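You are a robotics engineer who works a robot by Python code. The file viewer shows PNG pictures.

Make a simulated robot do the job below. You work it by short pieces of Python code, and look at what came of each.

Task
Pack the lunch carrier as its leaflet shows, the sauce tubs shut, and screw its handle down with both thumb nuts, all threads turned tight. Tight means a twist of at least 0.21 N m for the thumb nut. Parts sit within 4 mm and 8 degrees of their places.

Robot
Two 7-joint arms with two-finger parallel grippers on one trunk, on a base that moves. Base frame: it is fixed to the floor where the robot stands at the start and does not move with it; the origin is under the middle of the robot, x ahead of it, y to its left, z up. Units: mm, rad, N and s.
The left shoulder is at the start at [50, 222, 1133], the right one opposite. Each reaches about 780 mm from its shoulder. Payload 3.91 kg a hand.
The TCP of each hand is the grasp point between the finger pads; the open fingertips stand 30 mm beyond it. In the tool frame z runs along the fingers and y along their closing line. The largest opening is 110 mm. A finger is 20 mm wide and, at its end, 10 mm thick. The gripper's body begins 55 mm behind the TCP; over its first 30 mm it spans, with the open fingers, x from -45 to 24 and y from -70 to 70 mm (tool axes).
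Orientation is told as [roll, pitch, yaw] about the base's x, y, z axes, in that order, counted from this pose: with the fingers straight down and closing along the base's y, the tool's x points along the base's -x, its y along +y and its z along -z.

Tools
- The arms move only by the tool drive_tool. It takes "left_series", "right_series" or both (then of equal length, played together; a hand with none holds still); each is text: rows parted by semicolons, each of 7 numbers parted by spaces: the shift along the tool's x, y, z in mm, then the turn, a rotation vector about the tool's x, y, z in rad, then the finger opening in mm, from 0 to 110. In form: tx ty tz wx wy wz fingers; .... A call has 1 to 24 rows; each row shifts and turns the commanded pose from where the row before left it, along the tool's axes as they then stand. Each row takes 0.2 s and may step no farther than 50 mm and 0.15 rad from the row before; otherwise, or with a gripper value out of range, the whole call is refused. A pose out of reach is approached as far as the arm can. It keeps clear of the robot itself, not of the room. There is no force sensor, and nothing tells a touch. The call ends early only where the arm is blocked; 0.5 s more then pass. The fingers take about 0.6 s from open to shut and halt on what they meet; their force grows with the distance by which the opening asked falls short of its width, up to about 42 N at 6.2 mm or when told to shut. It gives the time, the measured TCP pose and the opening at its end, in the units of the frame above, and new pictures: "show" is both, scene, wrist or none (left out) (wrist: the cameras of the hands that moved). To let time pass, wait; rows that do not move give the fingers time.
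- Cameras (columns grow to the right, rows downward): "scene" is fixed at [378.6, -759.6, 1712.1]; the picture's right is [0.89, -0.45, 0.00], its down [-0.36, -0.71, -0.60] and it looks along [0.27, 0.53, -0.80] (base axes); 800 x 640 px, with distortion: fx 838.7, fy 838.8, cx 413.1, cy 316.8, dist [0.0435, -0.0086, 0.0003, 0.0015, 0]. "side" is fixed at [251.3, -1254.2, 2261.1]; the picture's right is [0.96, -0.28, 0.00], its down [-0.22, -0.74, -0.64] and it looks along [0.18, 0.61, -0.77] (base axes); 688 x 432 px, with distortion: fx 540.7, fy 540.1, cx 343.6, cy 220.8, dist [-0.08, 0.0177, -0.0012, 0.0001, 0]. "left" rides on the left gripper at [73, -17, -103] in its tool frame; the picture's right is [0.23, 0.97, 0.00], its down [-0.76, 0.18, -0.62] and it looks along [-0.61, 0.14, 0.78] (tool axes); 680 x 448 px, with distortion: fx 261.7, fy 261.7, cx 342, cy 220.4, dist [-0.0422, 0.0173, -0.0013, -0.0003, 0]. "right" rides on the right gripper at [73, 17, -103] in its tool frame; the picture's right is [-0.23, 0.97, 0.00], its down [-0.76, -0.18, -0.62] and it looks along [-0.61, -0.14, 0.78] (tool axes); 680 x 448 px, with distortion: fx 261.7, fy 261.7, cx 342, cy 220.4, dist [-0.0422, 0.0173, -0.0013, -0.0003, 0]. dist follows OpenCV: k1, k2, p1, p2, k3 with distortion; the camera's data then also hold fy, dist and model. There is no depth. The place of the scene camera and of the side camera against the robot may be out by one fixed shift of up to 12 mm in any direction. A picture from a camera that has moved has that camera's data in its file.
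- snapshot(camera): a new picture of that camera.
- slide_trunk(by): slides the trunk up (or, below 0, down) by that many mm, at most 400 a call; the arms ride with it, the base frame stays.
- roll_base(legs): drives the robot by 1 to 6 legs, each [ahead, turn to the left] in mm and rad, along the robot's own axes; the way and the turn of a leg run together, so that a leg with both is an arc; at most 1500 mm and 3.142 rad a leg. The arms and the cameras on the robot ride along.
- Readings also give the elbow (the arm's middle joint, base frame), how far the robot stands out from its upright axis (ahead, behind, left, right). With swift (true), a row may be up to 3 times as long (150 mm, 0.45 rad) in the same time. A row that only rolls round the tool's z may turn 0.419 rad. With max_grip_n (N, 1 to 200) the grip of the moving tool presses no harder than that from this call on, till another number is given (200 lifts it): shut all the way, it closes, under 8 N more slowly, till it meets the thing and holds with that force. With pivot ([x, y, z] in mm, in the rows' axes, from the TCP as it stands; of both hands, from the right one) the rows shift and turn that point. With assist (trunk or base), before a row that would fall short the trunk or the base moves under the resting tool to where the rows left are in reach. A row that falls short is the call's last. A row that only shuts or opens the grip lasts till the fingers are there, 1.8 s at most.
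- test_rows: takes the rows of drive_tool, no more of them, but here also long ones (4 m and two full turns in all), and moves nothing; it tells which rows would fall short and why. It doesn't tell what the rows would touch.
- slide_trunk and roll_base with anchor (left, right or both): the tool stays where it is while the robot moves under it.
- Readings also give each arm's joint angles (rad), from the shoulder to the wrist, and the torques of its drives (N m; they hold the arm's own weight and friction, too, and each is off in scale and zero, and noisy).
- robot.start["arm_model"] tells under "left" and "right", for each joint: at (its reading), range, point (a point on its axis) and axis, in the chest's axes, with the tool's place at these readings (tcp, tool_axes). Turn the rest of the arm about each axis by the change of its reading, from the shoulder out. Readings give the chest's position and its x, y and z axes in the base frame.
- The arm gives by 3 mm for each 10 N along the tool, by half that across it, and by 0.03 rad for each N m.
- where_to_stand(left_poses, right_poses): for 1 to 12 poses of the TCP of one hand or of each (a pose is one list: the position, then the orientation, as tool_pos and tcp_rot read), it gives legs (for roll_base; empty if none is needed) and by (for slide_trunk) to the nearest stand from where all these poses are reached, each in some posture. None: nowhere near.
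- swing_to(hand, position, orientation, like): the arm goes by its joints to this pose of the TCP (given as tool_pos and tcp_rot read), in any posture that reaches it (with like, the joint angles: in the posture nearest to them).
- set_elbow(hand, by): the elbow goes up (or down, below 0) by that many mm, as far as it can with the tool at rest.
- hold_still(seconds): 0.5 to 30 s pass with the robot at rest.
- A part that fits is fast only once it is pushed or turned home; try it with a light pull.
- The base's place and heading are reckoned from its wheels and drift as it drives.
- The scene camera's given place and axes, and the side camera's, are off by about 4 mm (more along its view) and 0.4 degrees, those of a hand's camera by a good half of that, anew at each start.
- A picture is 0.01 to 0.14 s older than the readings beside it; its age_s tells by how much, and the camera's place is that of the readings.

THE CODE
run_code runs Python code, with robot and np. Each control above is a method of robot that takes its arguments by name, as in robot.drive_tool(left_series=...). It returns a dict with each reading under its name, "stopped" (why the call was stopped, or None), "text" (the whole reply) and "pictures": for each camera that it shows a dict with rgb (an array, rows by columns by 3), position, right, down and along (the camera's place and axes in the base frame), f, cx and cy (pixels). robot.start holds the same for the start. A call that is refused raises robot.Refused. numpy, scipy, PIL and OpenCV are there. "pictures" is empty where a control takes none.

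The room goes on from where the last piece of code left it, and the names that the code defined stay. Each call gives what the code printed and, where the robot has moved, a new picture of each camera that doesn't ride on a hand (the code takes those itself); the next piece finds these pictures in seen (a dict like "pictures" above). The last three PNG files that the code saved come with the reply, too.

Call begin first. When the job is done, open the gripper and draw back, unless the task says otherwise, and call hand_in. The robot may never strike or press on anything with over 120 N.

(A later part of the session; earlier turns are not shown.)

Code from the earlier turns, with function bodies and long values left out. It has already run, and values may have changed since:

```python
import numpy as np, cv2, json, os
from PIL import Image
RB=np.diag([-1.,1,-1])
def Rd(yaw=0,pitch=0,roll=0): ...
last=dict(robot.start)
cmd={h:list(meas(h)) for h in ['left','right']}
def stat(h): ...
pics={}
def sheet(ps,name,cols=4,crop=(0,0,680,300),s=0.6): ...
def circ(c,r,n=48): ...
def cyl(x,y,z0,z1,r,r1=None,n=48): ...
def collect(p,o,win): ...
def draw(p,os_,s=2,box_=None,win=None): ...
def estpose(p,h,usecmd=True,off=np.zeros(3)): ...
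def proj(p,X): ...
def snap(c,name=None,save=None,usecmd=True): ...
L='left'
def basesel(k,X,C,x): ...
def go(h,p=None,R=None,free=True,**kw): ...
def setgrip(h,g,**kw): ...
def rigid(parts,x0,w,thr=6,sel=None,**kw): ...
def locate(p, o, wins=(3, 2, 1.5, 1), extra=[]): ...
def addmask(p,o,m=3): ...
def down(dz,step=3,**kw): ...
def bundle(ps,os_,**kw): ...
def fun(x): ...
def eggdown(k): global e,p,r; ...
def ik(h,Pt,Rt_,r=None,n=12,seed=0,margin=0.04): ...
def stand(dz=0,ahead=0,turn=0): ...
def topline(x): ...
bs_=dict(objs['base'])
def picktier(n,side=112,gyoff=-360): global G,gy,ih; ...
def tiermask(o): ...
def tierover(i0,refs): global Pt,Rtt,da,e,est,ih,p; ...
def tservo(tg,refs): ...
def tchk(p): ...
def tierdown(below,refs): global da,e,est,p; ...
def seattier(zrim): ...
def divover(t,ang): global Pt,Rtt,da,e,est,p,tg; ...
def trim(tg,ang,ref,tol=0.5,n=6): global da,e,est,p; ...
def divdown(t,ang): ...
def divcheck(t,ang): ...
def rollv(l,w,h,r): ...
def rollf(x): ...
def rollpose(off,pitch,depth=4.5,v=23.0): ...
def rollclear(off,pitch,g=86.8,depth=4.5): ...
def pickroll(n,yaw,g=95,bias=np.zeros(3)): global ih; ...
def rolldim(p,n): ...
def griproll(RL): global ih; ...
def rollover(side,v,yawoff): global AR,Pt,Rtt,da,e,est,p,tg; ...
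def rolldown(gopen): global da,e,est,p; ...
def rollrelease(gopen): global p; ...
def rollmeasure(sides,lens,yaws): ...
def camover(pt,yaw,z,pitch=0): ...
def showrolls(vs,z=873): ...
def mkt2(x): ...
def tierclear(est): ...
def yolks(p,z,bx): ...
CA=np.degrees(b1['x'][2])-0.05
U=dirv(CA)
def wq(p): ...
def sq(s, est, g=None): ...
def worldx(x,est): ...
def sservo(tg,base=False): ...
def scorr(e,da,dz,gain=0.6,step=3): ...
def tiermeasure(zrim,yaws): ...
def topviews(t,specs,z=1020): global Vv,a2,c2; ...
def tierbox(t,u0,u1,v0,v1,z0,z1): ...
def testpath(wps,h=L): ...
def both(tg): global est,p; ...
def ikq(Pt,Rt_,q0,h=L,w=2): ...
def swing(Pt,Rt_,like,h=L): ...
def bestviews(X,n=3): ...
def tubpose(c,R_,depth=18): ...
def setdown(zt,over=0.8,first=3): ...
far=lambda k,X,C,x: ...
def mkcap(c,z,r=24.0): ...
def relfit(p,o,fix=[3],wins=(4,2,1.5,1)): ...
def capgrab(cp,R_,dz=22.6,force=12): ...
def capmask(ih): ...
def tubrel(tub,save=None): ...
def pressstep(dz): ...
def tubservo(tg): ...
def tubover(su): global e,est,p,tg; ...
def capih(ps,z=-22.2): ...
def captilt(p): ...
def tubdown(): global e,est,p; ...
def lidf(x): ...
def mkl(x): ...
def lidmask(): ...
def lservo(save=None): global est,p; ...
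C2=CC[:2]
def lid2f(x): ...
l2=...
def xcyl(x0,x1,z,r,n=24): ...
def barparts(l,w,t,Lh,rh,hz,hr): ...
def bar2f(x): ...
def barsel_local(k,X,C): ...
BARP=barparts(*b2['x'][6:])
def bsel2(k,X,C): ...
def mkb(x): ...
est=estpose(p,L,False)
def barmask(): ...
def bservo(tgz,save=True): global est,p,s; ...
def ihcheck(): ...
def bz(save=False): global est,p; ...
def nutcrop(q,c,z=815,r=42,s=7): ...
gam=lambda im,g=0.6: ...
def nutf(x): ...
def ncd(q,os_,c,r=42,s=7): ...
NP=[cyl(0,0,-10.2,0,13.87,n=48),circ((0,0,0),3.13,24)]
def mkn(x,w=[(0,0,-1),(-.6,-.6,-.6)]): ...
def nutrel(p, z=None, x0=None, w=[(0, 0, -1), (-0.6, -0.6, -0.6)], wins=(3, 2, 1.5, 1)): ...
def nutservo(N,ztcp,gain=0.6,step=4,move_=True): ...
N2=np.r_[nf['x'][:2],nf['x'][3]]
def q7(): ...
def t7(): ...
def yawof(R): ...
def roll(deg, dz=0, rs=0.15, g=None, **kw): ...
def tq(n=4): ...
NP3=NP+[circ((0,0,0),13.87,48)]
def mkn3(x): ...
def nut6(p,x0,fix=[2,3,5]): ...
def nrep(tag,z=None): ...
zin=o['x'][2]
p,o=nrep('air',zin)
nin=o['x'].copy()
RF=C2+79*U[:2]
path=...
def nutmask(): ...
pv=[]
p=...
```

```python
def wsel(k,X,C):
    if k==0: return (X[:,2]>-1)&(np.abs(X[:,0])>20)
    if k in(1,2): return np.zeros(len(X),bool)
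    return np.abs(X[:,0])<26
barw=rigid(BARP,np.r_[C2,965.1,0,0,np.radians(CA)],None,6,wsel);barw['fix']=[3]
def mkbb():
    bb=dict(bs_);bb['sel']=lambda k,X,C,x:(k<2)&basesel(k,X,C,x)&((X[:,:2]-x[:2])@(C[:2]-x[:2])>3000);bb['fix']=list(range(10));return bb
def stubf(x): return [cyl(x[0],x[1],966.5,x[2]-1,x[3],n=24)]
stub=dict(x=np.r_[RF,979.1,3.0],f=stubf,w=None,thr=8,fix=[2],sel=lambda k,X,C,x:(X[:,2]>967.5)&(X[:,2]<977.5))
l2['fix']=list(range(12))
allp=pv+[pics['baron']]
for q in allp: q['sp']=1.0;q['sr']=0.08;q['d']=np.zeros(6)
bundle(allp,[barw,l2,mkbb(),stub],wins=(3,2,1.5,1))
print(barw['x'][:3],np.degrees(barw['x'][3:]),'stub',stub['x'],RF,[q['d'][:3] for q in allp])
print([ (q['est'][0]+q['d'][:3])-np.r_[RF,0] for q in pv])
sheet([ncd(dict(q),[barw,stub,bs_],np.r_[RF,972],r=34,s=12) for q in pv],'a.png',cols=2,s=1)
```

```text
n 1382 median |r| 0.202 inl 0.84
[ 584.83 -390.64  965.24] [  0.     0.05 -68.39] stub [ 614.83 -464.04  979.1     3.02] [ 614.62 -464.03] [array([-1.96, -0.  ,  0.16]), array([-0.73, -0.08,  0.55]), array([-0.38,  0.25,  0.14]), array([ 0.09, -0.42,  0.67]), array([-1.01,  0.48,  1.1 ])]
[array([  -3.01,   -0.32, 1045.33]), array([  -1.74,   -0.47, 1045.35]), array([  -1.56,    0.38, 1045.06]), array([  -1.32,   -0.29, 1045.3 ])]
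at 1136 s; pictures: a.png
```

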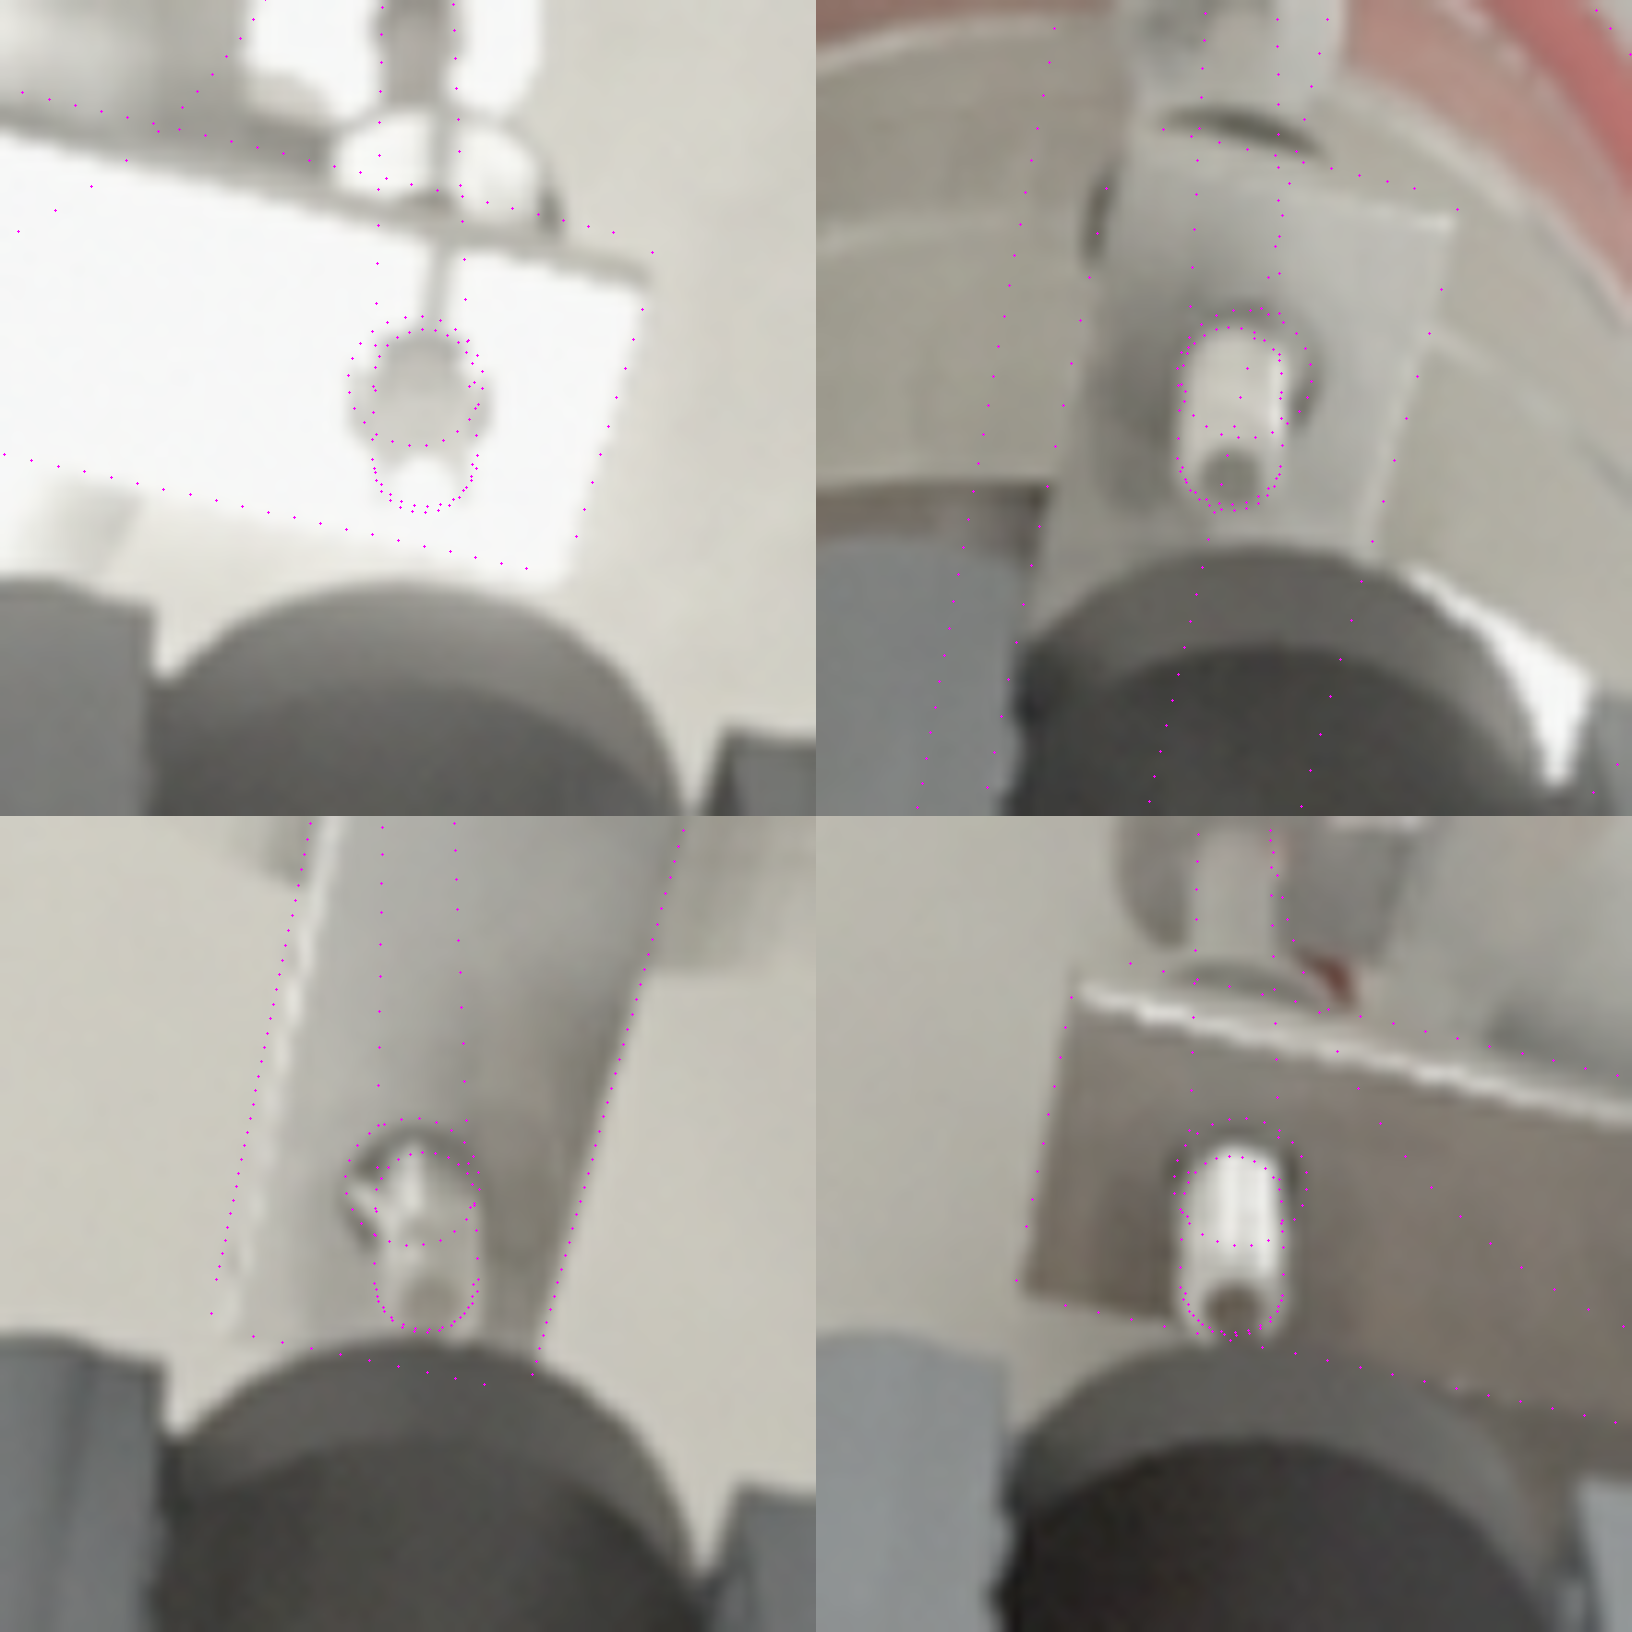

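```python
ROD=np.array([614.8,-464.0]);NH=15.0
def cloc(p):
    return locate(p,l2,extra=[mkbb(),barw],wins=(2.5,1.5,1))
def nserv(save=None,tag=''):
    global p,est
    p=snap(L);addmask(p,nutmask());est=cloc(p)
    o=nutrel(p,nin[2],nin,w=[(-.6,-.6,-.6)]*2,wins=(2,1.5,1))
    c=est[0]+est[1]@RB@(nin[:3]-[0,0,NH]);e=c[:2]-ROD
    print(tag,'nut bottom z %.2f'%c[2],'err',e,'vis-cmd',est[0]-cmd[L][0],'enc-cmd z %.2f'%(p['est'][0][2]-cmd[L][0][2]),'tilt',np.degrees(est[1][:2,2]),'inhand',o['x'][:2],'t7',t7())
    if save: Image.fromarray(draw(p,[barw,l2,bs_],s=4,box_=(220,20,540,290))).save(save)
    return np.r_[e,0],c[2]
def nmove(e,dz,gain=0.55,step=3): go(L,cmd[L][0]-gain*e+[0,0,-dz],free=False,quiet=True,step=step)
e,z=nserv();nmove(e,z-995,0.8,8)
e,z=nserv();nmove(e,z-985,0.6,4)
e,z=nserv();nmove(e,z-981.5,0.5,2)
e,z=nserv('a.png')
s=snap('scene');u=proj(s,np.r_[ROD,985])[0].astype(int)
Image.fromarray(cv2.resize(s['rgb'][u[1]-45:u[1]+45,u[0]-45:u[0]+45],None,fx=10,fy=10,interpolation=cv2.INTER_CUBIC)).save('b.png')
```

```text
nut bottom z 1011.96 err [-1.68 -0.15] vis-cmd [-1.31 -0.31 -0.67] enc-cmd z -1.37 tilt [-0.16  0.2 ] inhand [-0.01  0.11] t7 -0.1
 nut bottom z 994.73 err [-0.91  0.65] vis-cmd [-1.9   0.35 -0.94] enc-cmd z -1.32 tilt [-0.14  0.22] inhand [-0.   0.1] t7 -0.08
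 nut bottom z 984.88 err [-0.56 -0.63] vis-cmd [-2.08 -0.52 -1.06] enc-cmd z -0.96 tilt [-0.15  0.2 ] inhand [-0.17  0.03] t7 -0.15
 nut bottom z 981.98 err [-0.14  0.24] vis-cmd [-1.95  0.01 -0.58] enc-cmd z -1.09 tilt [-0.14  0.24] inhand [-0.09 -0.08] t7 -0.22
at 1139 s; pictures: scene, side, a.png, b.png
```

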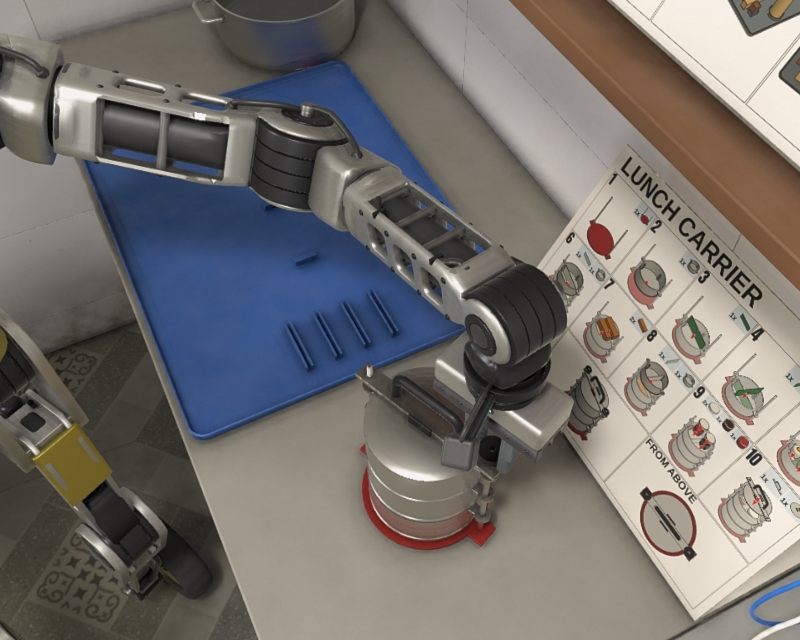

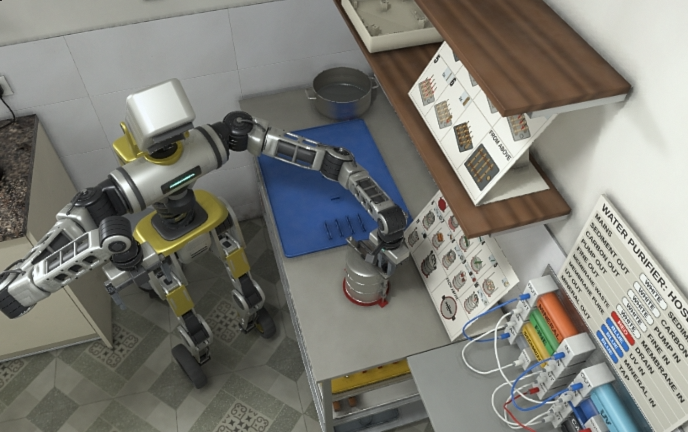

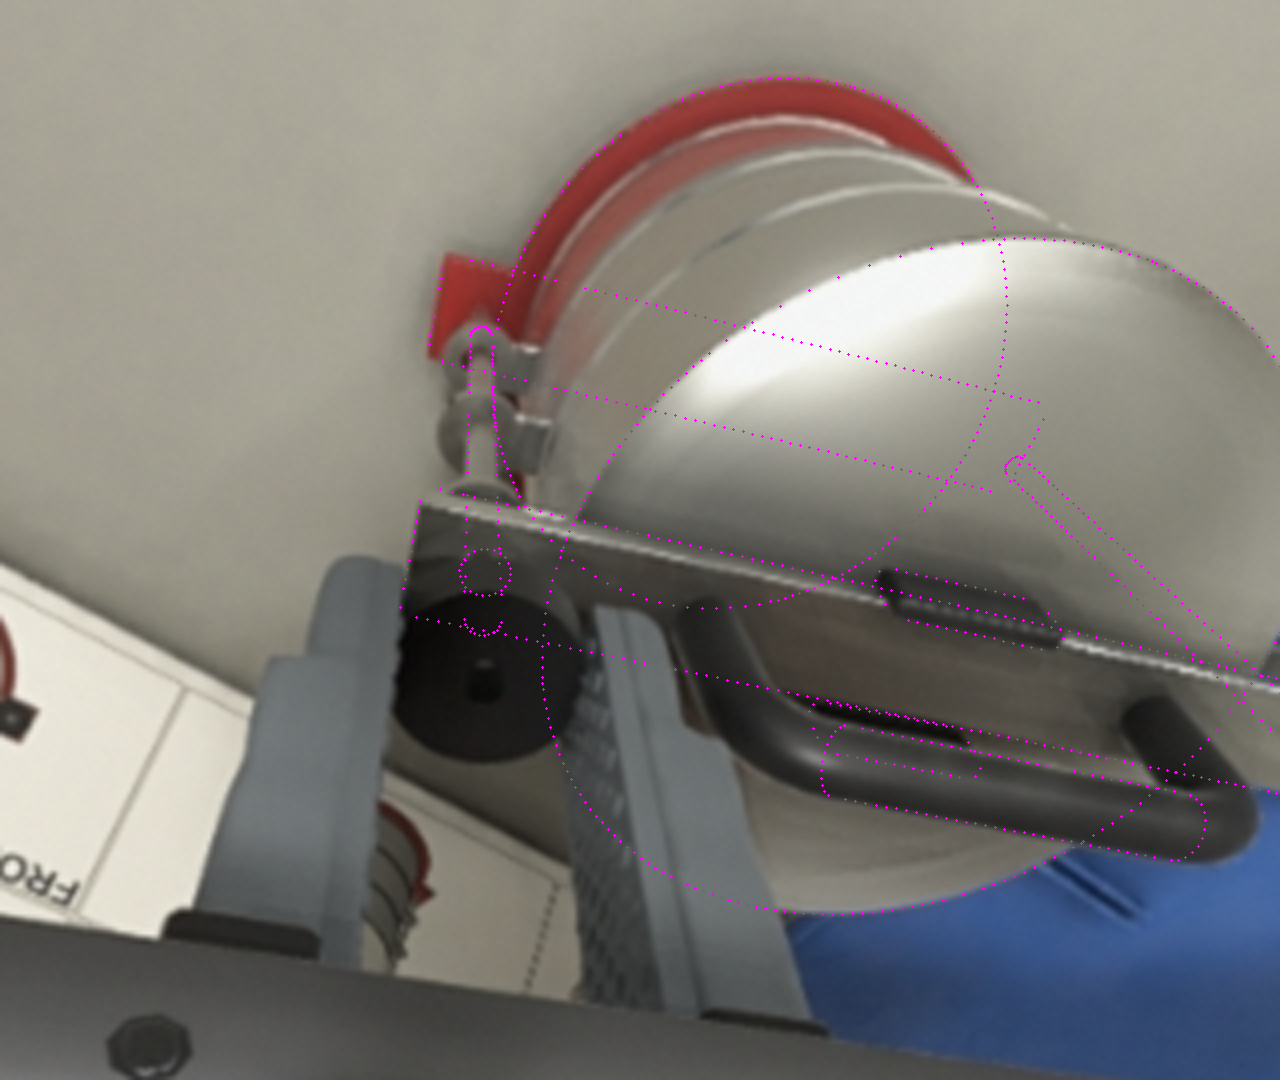

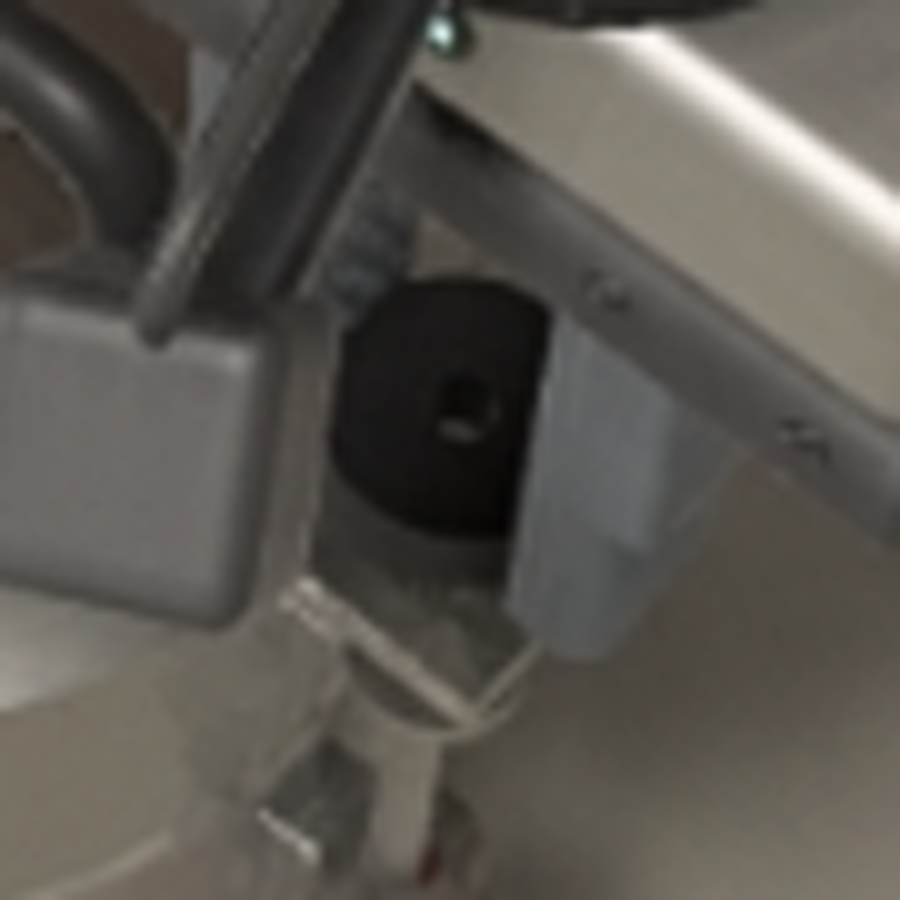

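```python
z0=z;c0=cmd[L][0][2];log=[]
for i in range(14):
    nmove(e*0,1.0,step=1)
    e,z=nserv(tag='%2d'%i);lag=(z-z0)-(cmd[L][0][2]-c0);log.append((z,lag,np.array(last['left_joint torques'])))
    if lag>1.5: break
for a in log: print('%.2f lag %.2f'%a[:2],a[2])
```

```text
0 nut bottom z 981.07 err [-0.05  0.27] vis-cmd [-1.86  0.07 -0.49] enc-cmd z -0.55 tilt [-0.14  0.19] inhand [-0.14  0.08] t7 -0.19
 1 nut bottom z 979.97 err [-0.42 -0.53] vis-cmd [-2.22 -0.74 -0.59] enc-cmd z -0.53 tilt [-0.16  0.21] inhand [-0.13  0.14] t7 -0.18
 2 nut bottom z 978.65 err [-0.19  0.13] vis-cmd [-2.02 -0.09 -0.91] enc-cmd z -0.89 tilt [-0.11  0.22] inhand [-0.1   0.25] t7 -0.18
 3 nut bottom z 977.85 err [-0.25 -0.51] vis-cmd [-2.06 -0.72 -0.71] enc-cmd z -0.89 tilt [-0.15  0.2 ] inhand [-0.1   0.15] t7 -0.16
 4 nut bottom z 976.59 err [-0.49 -0.63] vis-cmd [-2.3  -0.85 -0.97] enc-cmd z -1.09 tilt [-0.15  0.22] inhand [-0.09  0.08] t7 -0.17
 5 nut bottom z 975.28 err [-0.05  0.16] vis-cmd [-1.89 -0.04 -1.28] enc-cmd z -0.94 tilt [-0.1   0.19] inhand [-0.13  0.29] t7 -0.07
 6 nut bottom z 974.83 err [-0.1  -0.15] vis-cmd [-1.91 -0.38 -0.72] enc-cmd z -1.28 tilt [-0.15  0.23] inhand [-0.07  0.11] t7 -0.17
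 7 nut bottom z 973.59 err [-0.3  -0.19] vis-cmd [-2.12 -0.42 -0.97] enc-cmd z -0.93 tilt [-0.13  0.24] inhand [-0.16  0.2 ] t7 -0.15
 8 nut bottom z 972.44 err [-0.28 -0.12] vis-cmd [-2.09 -0.33 -1.12] enc-cmd z -1.10 tilt [-0.14  0.2 ] inhand [-0.26  0.19] t7 -0.17
 9 nut bottom z 971.27 err [-0.27 -0.11] vis-cmd [-2.08 -0.32 -1.29] enc-cmd z -1.44 tilt [-0.14  0.2 ] inhand [-0.31  0.23] t7 -0.18
10 nut bottom z 970.90 err [-0.23 -0.1 ] vis-cmd [-2.05 -0.31 -0.66] enc-cmd z -0.79 tilt [-0.14  0.21] inhand [-0.33  0.19] t7 -0.19
11 nut bottom z 970.08 err [-0.23 -0.06] vis-cmd [-2.04 -0.25 -0.48] enc-cmd z -0.75 tilt [-0.14  0.17] inhand [-0.26 -0.02] t7 -0.18
12 nut bottom z 970.09 err [-0.23 -0.02] vis-cmd [-2.05 -0.22  0.53] enc-cmd z -0.10 tilt [-0.13  0.18] inhand [-0.26 -0.04] t7 -0.2
13 nut bottom z 970.07 err [-0.25 -0.03] vis-cmd [-2.07 -0.22  1.51] enc-cmd z 0.55 tilt [-0.13  0.18] inhand [-0.25 -0.06] t7 -0.21
981.07 lag 0.09 [14.14  1.68  5.59  0.75 -0.16  0.05 -0.19]
979.97 lag -0.01 [13.98  1.6   5.46  1.01 -0.27  0.03 -0.18]
978.65 lag -0.33 [14.01  2.54  6.01  1.56 -0.1   0.09 -0.18]
977.85 lag -0.12 [14.27  1.75  5.54  1.25 -0.23  0.02 -0.16]
976.59 lag -0.39 [14.3   1.74  5.74  0.91 -0.19  0.03 -0.17]
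975.28 lag -0.70 [15.1   1.54  5.71  0.9  -0.2  -0.11 -0.07]
974.83 lag -0.14 [13.82  1.84  5.82  0.98 -0.16  0.06 -0.17]
973.59 lag -0.38 [13.94  1.69  5.83  0.98 -0.17  0.01 -0.15]
972.44 lag -0.54 [14.1   1.94  5.8   1.2  -0.19  0.05 -0.17]
971.27 lag -0.71 [13.99  1.54  5.54  0.9  -0.25  0.   -0.18]
970.90 lag -0.08 [14.38  2.07  5.99  1.29 -0.2  -0.03 -0.19]
970.08 lag 0.10 [14.39  1.81  5.15  0.69 -0.22 -0.17 -0.18]
970.09 lag 1.11 [12.93  1.51  5.44  0.58 -0.22  0.03 -0.2 ]
970.07 lag 2.09 [11.82  1.28  4.84  0.44 -0.17  0.15 -0.21]
at 1145 s; pictures: scene, side
```

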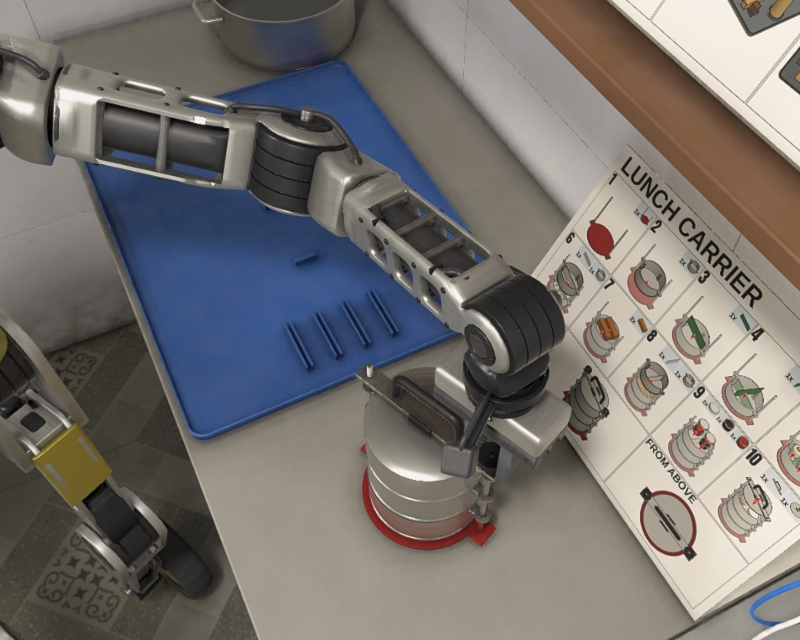

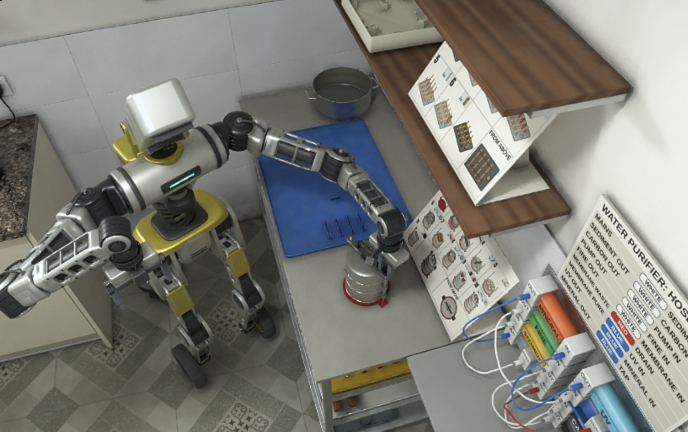

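```python
bsS=None
def basepose(pr=True):
    global bsS
    s=snap('scene');s['mask']=sq(s,estpose(s,L,False))['mask']
    o=mkbb();o['x']=(bs_['x'] if bsS is None else bsS).copy();o['fix']=list(range(3,10))
    o['sel']=lambda k,X,C,x:(k<2)&basesel(k,X,C,x)&((X[:,:2]-x[:2])@(C[:2]-x[:2])>0)
    bundle([s],[o],wins=(3,2,1.5,1),poses=False,verbose=False);bsS=o['x'].copy()
    d=np.r_[bsS[:2]-bs_['x'][:2],np.degrees(bsS[2]-bs_['x'][2])]
    if pr: print('   base shift',d)
    return d
basepose()
for d in (45,45,45,45):
    roll(d,rs=0.12);e,z=nserv(tag='yaw %.0f'%yawof(cmd[L][1]));basepose();print('   ',np.array(last['left_joint torques']),last['left_finger_gap'])
    if abs(t7()+0.17)>0.15: break
```

```text
base shift [ 0.28 -0.34  0.  ]
yaw -23 nut bottom z 969.89 err [-0.26 -0.05] vis-cmd [-2.36 -0.32  1.33] enc-cmd z 0.48 tilt [0.22 0.23] inhand [-0.3   0.16] t7 -0.24
   base shift [ 0.27 -0.3   0.  ]
    [12.67  0.87  4.44  0.51  0.05 -0.02 -0.24] 25.3
yaw -68 nut bottom z 969.78 err [-0.16  0.01] vis-cmd [-2.36 -0.13  1.22] enc-cmd z 0.15 tilt [0.24 0.04] inhand [-0.3  -0.07] t7 -0.17
   base shift [ 0.28 -0.43  0.  ]
    [12.84  1.55  4.93  0.56  0.07 -0.07 -0.17] 25.3
yaw -113 nut bottom z 967.35 err [ 0.38 -0.24] vis-cmd [-1.86 -0.16 -1.21] enc-cmd z 0.11 tilt [ 0.23 -0.19] inhand [-0.24  0.02] t7 -0.23
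   base shift [ 0.28 -0.54  0.  ]
    [11.72  1.56  4.24  0.25 -0.04 -0.01 -0.23] 25.3
yaw -158 nut bottom z 969.65 err [0.4  0.33] vis-cmd [-1.65  0.53  1.09] enc-cmd z 0.25 tilt [-0.06 -0.24] inhand [-0.16  0.09] t7 -0.16
   base shift [ 0.38 -0.3   0.  ]
    [12.79  0.91  4.76  0.46  0.04  0.11 -0.16] 25.3
at 1152 s; pictures: scene, side
```

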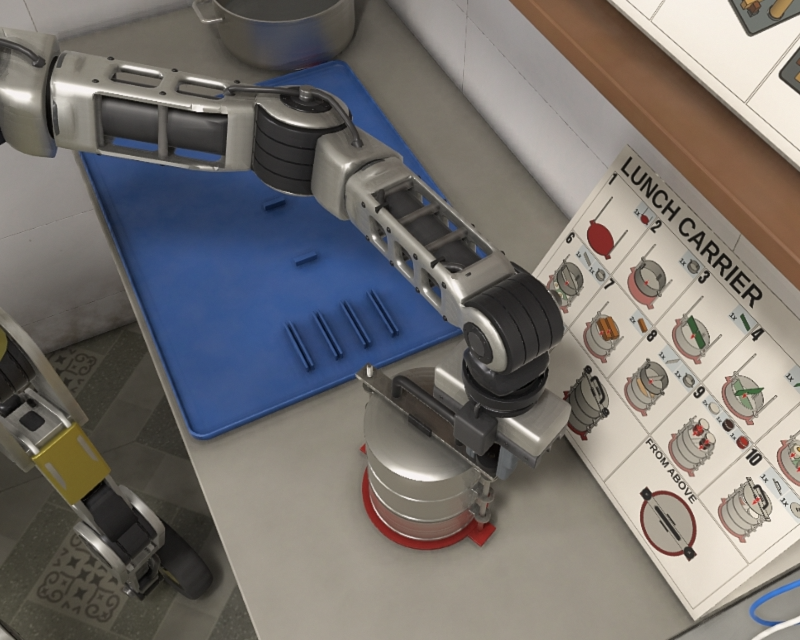

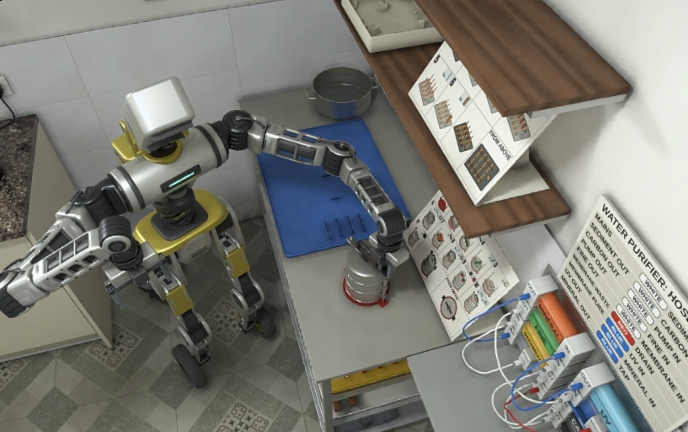

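```python
for d in (45,40):
    roll(d,rs=0.12);e,z=nserv(tag='yaw %.0f'%yawof(cmd[L][1]));print('   ',np.array(last['left_joint torques']),q7())
nmove(e*0,-1.8,step=1);e,z=nserv(tag='eased');print(tq(3))
nmove(e*0,-1.0,step=1);e,z=nserv(tag='pull');print(tq(3));basepose()
nmove(e*0,1.0,step=1);e,z=nserv('a.png',tag='back');print(tq(3))
s=snap('scene');o=mkbb();o['x']=bsS
print([(b[0],len(b[1])) for b in collect(dict(s),dict(o,sel=lambda k,X,C,x:(k<2)&basesel(k,X,C,x)&((X[:,:2]-x[:2])@(C[:2]-x[:2])>0)),1.5)],bs_['w'],bs_['thr'])
Image.fromarray(draw(s,[o],s=6,box_=(330,340,530,560))).save('b.png')
```

```text
yaw 157 nut bottom z 969.46 err [ 0.2  -0.24] vis-cmd [-1.68 -0.04  0.9 ] enc-cmd z 0.26 tilt [-0.2  -0.16] inhand [-0.27  0.13] t7 -0.2
    [12.78  0.67  4.71 -0.17 -0.12  0.03 -0.2 ] -2.098
yaw 117 nut bottom z 969.47 err [-0.32 -0.56] vis-cmd [-2.13 -0.42  0.91] enc-cmd z 0.52 tilt [-0.2  -0.09] inhand [-0.23  0.09] t7 -0.19
    [12.28  1.66  4.82 -0.3  -0.11 -0.44 -0.19] -2.796
eased nut bottom z 970.19 err [ 0.13 -0.49] vis-cmd [-1.68 -0.37 -0.17] enc-cmd z -0.67 tilt [-0.19 -0.06] inhand [-0.23  0.09] t7 -0.15
[12.7   1.53  5.36  0.13 -0.11 -0.15 -0.17]
pull nut bottom z 970.44 err [ 0.13 -0.66] vis-cmd [-1.67 -0.57 -0.92] enc-cmd z -1.31 tilt [-0.21 -0.01] inhand [-0.26  0.09] t7 -0.16
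[15.95  1.47  6.79  0.21 -0.27 -0.02 -0.14]
Traceback (most recent call last):
  File "code200", line 8, in basepose
    bundle([s],[o],wins=(3,2,1.5,1),poses=False,verbose=False);bsS=o['x'].copy()
    ~~~~~~^^^^^^^^^^^^^^^^^^^^^^^^^^^^^^^^^^^^^^^^^^^^^^^^^^^^
  File "code49", line 9, in bundle
    try: return _bundle(ps,os_,**kw)
                ~~~~~~~^^^^^^^^^^^^^
  File "code25", line 45, in bundle
    s=least_squares(fun,x0,jac,x_scale='jac',max_nfev=nfev)
  File "code25", line 26, in fun
    r=np.concatenate(r)
ValueError: need at least one array to concatenate
at 1159 s; pictures: scene, side
```

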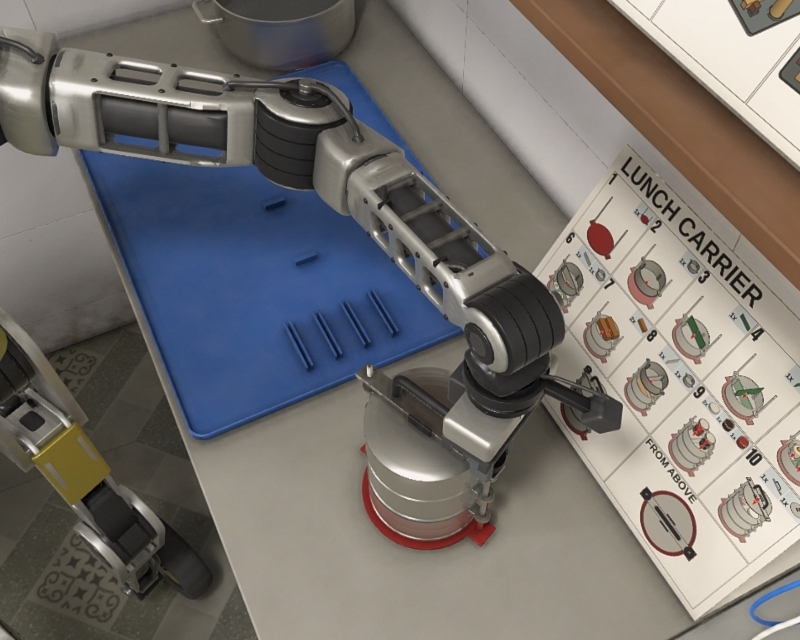

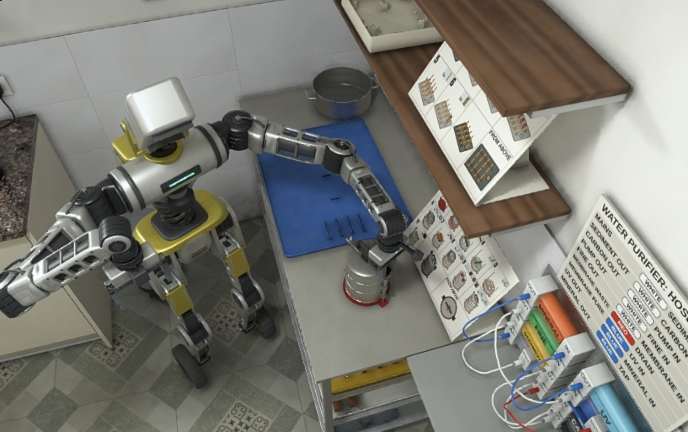

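```python
nmove(e*0,1.0,step=1);e,z=nserv('a.png',tag='back');print(tq(3))
s=snap('scene');print(bs_['w'],bs_['thr'],bs_.keys(),bsS)
o=dict(bs_);o['x']=bs_['x'].copy()
print([(b[0],len(b[1])) for b in collect(s,o,1.5)])
m=sq(s,estpose(s,L,False))['mask'];im=s['rgb'].copy();im[m]=im[m]//2
Image.fromarray(draw(dict(s,rgb=im),[o],s=6,box_=(330,340,530,560))).save('b.png')
```

```text
back nut bottom z 970.16 err [ 0.17 -0.56] vis-cmd [-1.63 -0.46 -0.2 ] enc-cmd z -0.67 tilt [-0.22 -0.02] inhand [-0.23  0.18] t7 -0.18
[14.53  1.46  6.01  0.34 -0.19  0.   -0.16]
[(1, -1, 0), (1, -1, 0), None, None] 8 dict_keys(['x', 'f', 'w', 'thr', 'sel', 'fix']) [ 585.42 -391.08   -1.19  806.     74.08   79.    979.12    2.83   91.93   28.04]
[(0, 71), (1, 19), (2, 32), (3, 27)]
at 1161 s; pictures: scene, side, a.png, b.png
```

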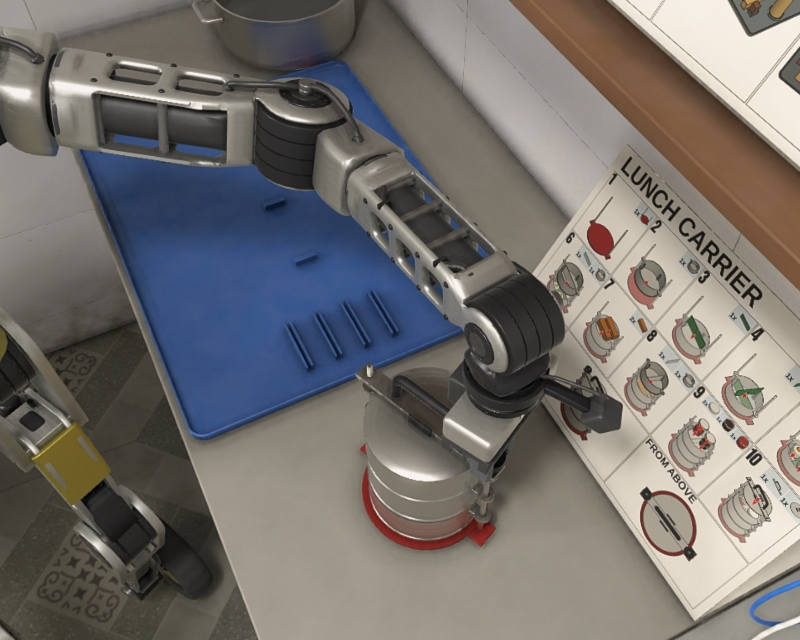

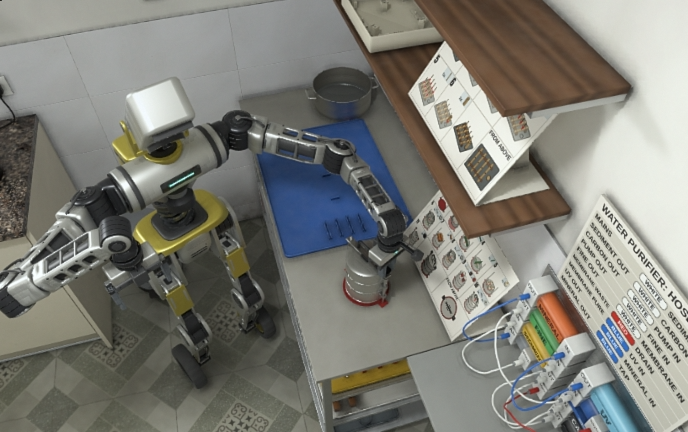

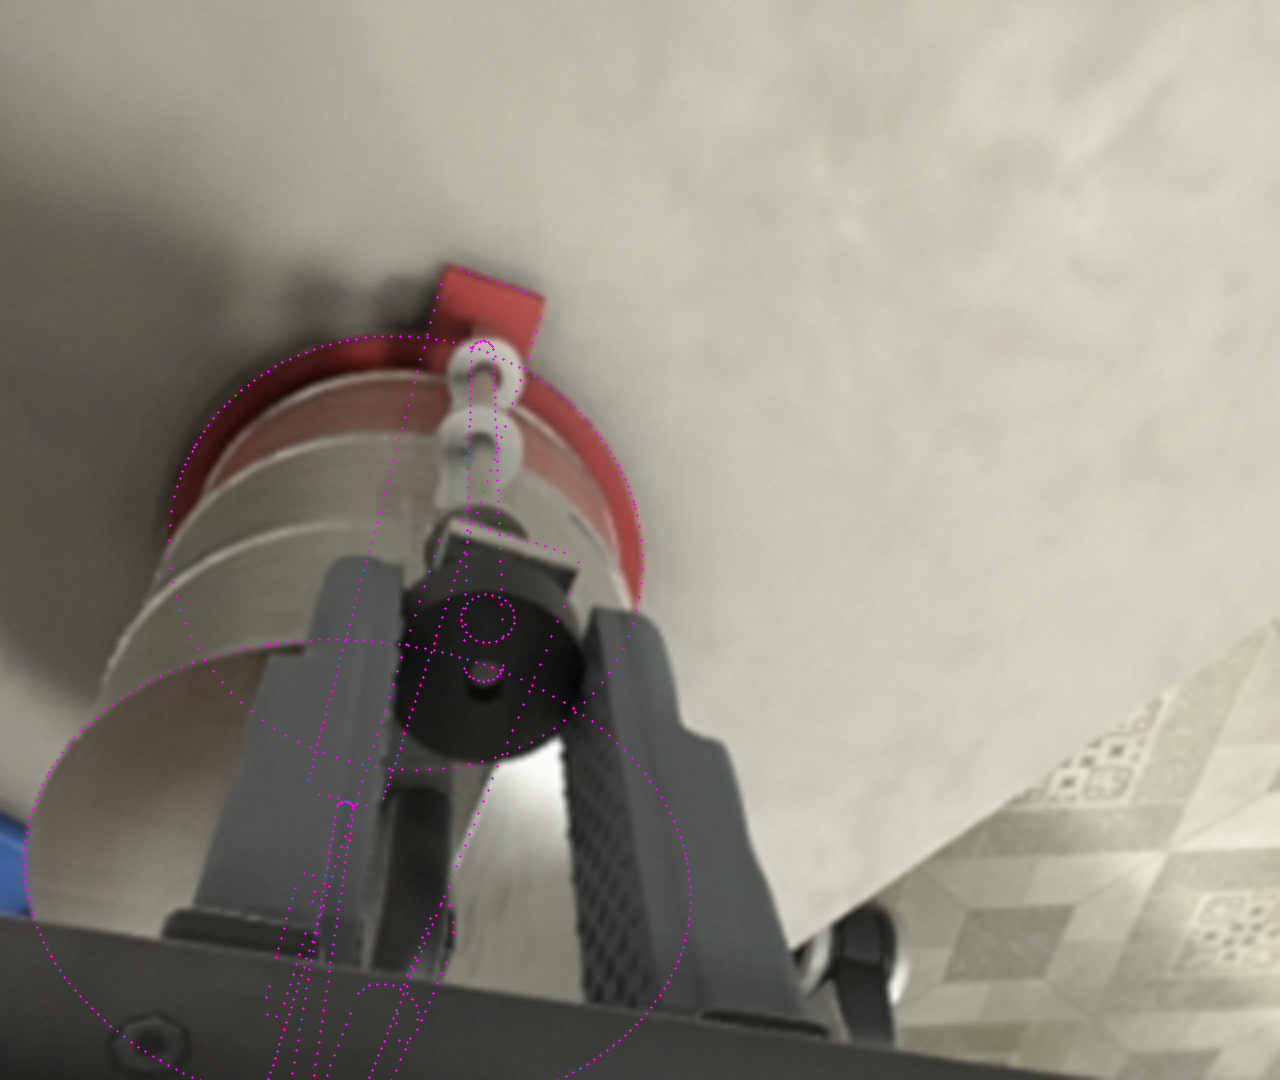

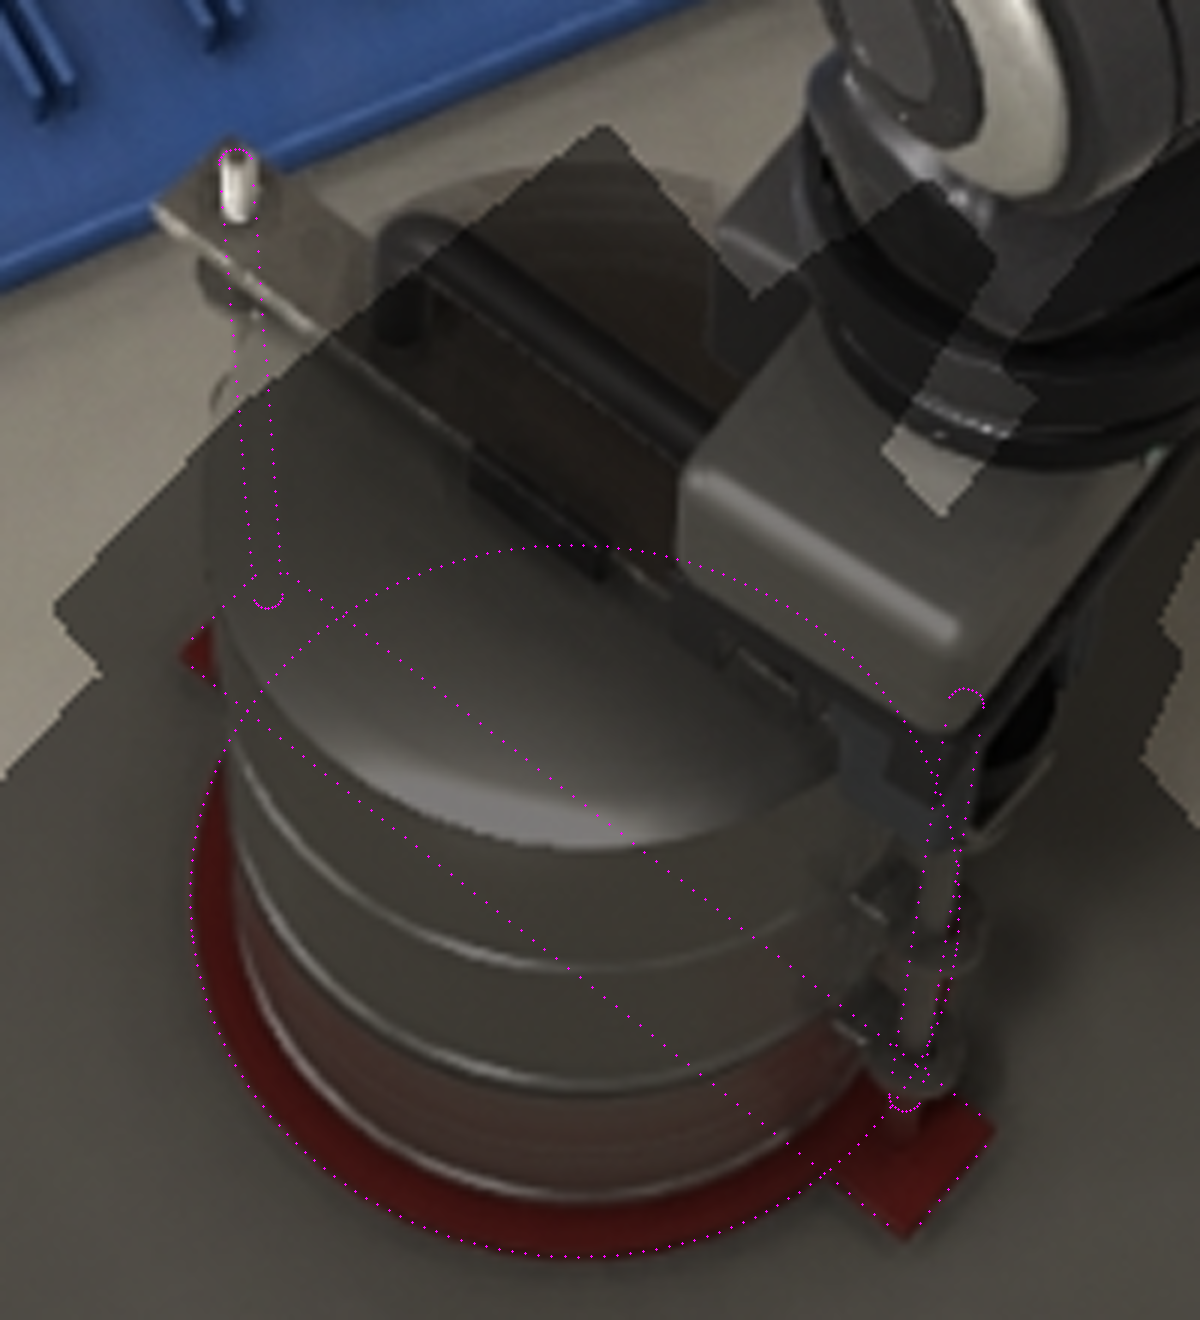

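```python
def basepose(pr=True):
    global bsS
    s=snap('scene');o=dict(bs_);o['x']=(bs_['x'] if bsS is None else bsS).copy();o['fix']=list(range(3,10))
    o['sel']=lambda k,X,C,x:(k<2)&basesel(k,X,C,x)&((k==1)|((X[:,:2]-x[:2])@(C[:2]-x[:2])>0))
    bundle([s],[o],wins=(3,2,1.5,1),poses=False,verbose=False);bsS=o['x'].copy()
    d=np.r_[bsS[:2]-bs_['x'][:2],np.degrees(bsS[2]-bs_['x'][2])]
    if pr: print('   base shift',d)
    return d
def nutworld(ps,ztop,pr=True):
    # free nut on the rod: fit its top face together with the carrier
    o=rigid([circ((0,0,0),13.87,48),circ((0,0,0),3.13,24)],np.r_[ROD,ztop,0,0,0],[(-.6,-.6,-.6),None],5,lambda k,X,C:(X[:,:2]@C[:2]<0) if k==0 else np.zeros(len(X),bool));o['fix']=[3,4,5]
    o2=rigid([cyl(0,0,-10.2,0,13.87,n=48)],np.r_[ROD,ztop,0,0,0],[(-.6,-.6,-.6)],5);o2['fix']=[0,1,3,4,5] if len(ps)<2 else [3,4,5]
    qs=[]
    for q in ps:
        q2=dict(q);q2['mask']=q['mask'].copy();M=np.zeros(q['mask'].shape,np.uint8)
        cv2.fillConvexPoly(M,cv2.convexHull(proj(q,cyl(ROD[0],ROD[1],ztop-11,ztop+1,15,n=24)).astype(np.int32)),1);q2['mask']|=M>0
        cloc(q2);q['d']=q2['d'].copy()
    bundle(ps,[o2],wins=(2.5,1.5,1),poses=False,verbose=False)
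    if pr: print('   free nut top',o2['x'][:3]-np.r_[ROD,0],'-> gap to seat %.2f'%(o2['x'][2]-15-965.15))
    return o2
basepose()
setgrip(L,35,max_grip_n=200)
pf=[snap(L)]
for d in (-135,-90,-45,-45):
    roll(d,rs=0.3);pf.append(snap(L))
o2=nutworld([pf[i] for i in (0,2,3,4)],985);basepose();print(q7(),yawof(cmd[L][1]))
for q in pf: print(q['est'][0]+q['d'][:3]-np.r_[ROD,0])
sheet([ncd(q,[o2],np.r_[ROD,980],r=45,s=7) for q in pf],'a.png',cols=3,s=1)
```

```text
base shift [ 0.1  -0.09 -0.21]
gap 35.2 
   free nut top [ -0.21   0.01 984.16] -> gap to seat 4.01
   base shift [ 0.11 -0.11 -0.22]
2.646 71.98862594886059
[   0.48    0.02 1003.84]
[   0.44    0.17 1002.13]
[   0.23   -0.3  1002.63]
[   0.6     0.04 1002.92]
[   1.12    0.31 1002.39]
at 1167 s; pictures: scene, side, a.png
```

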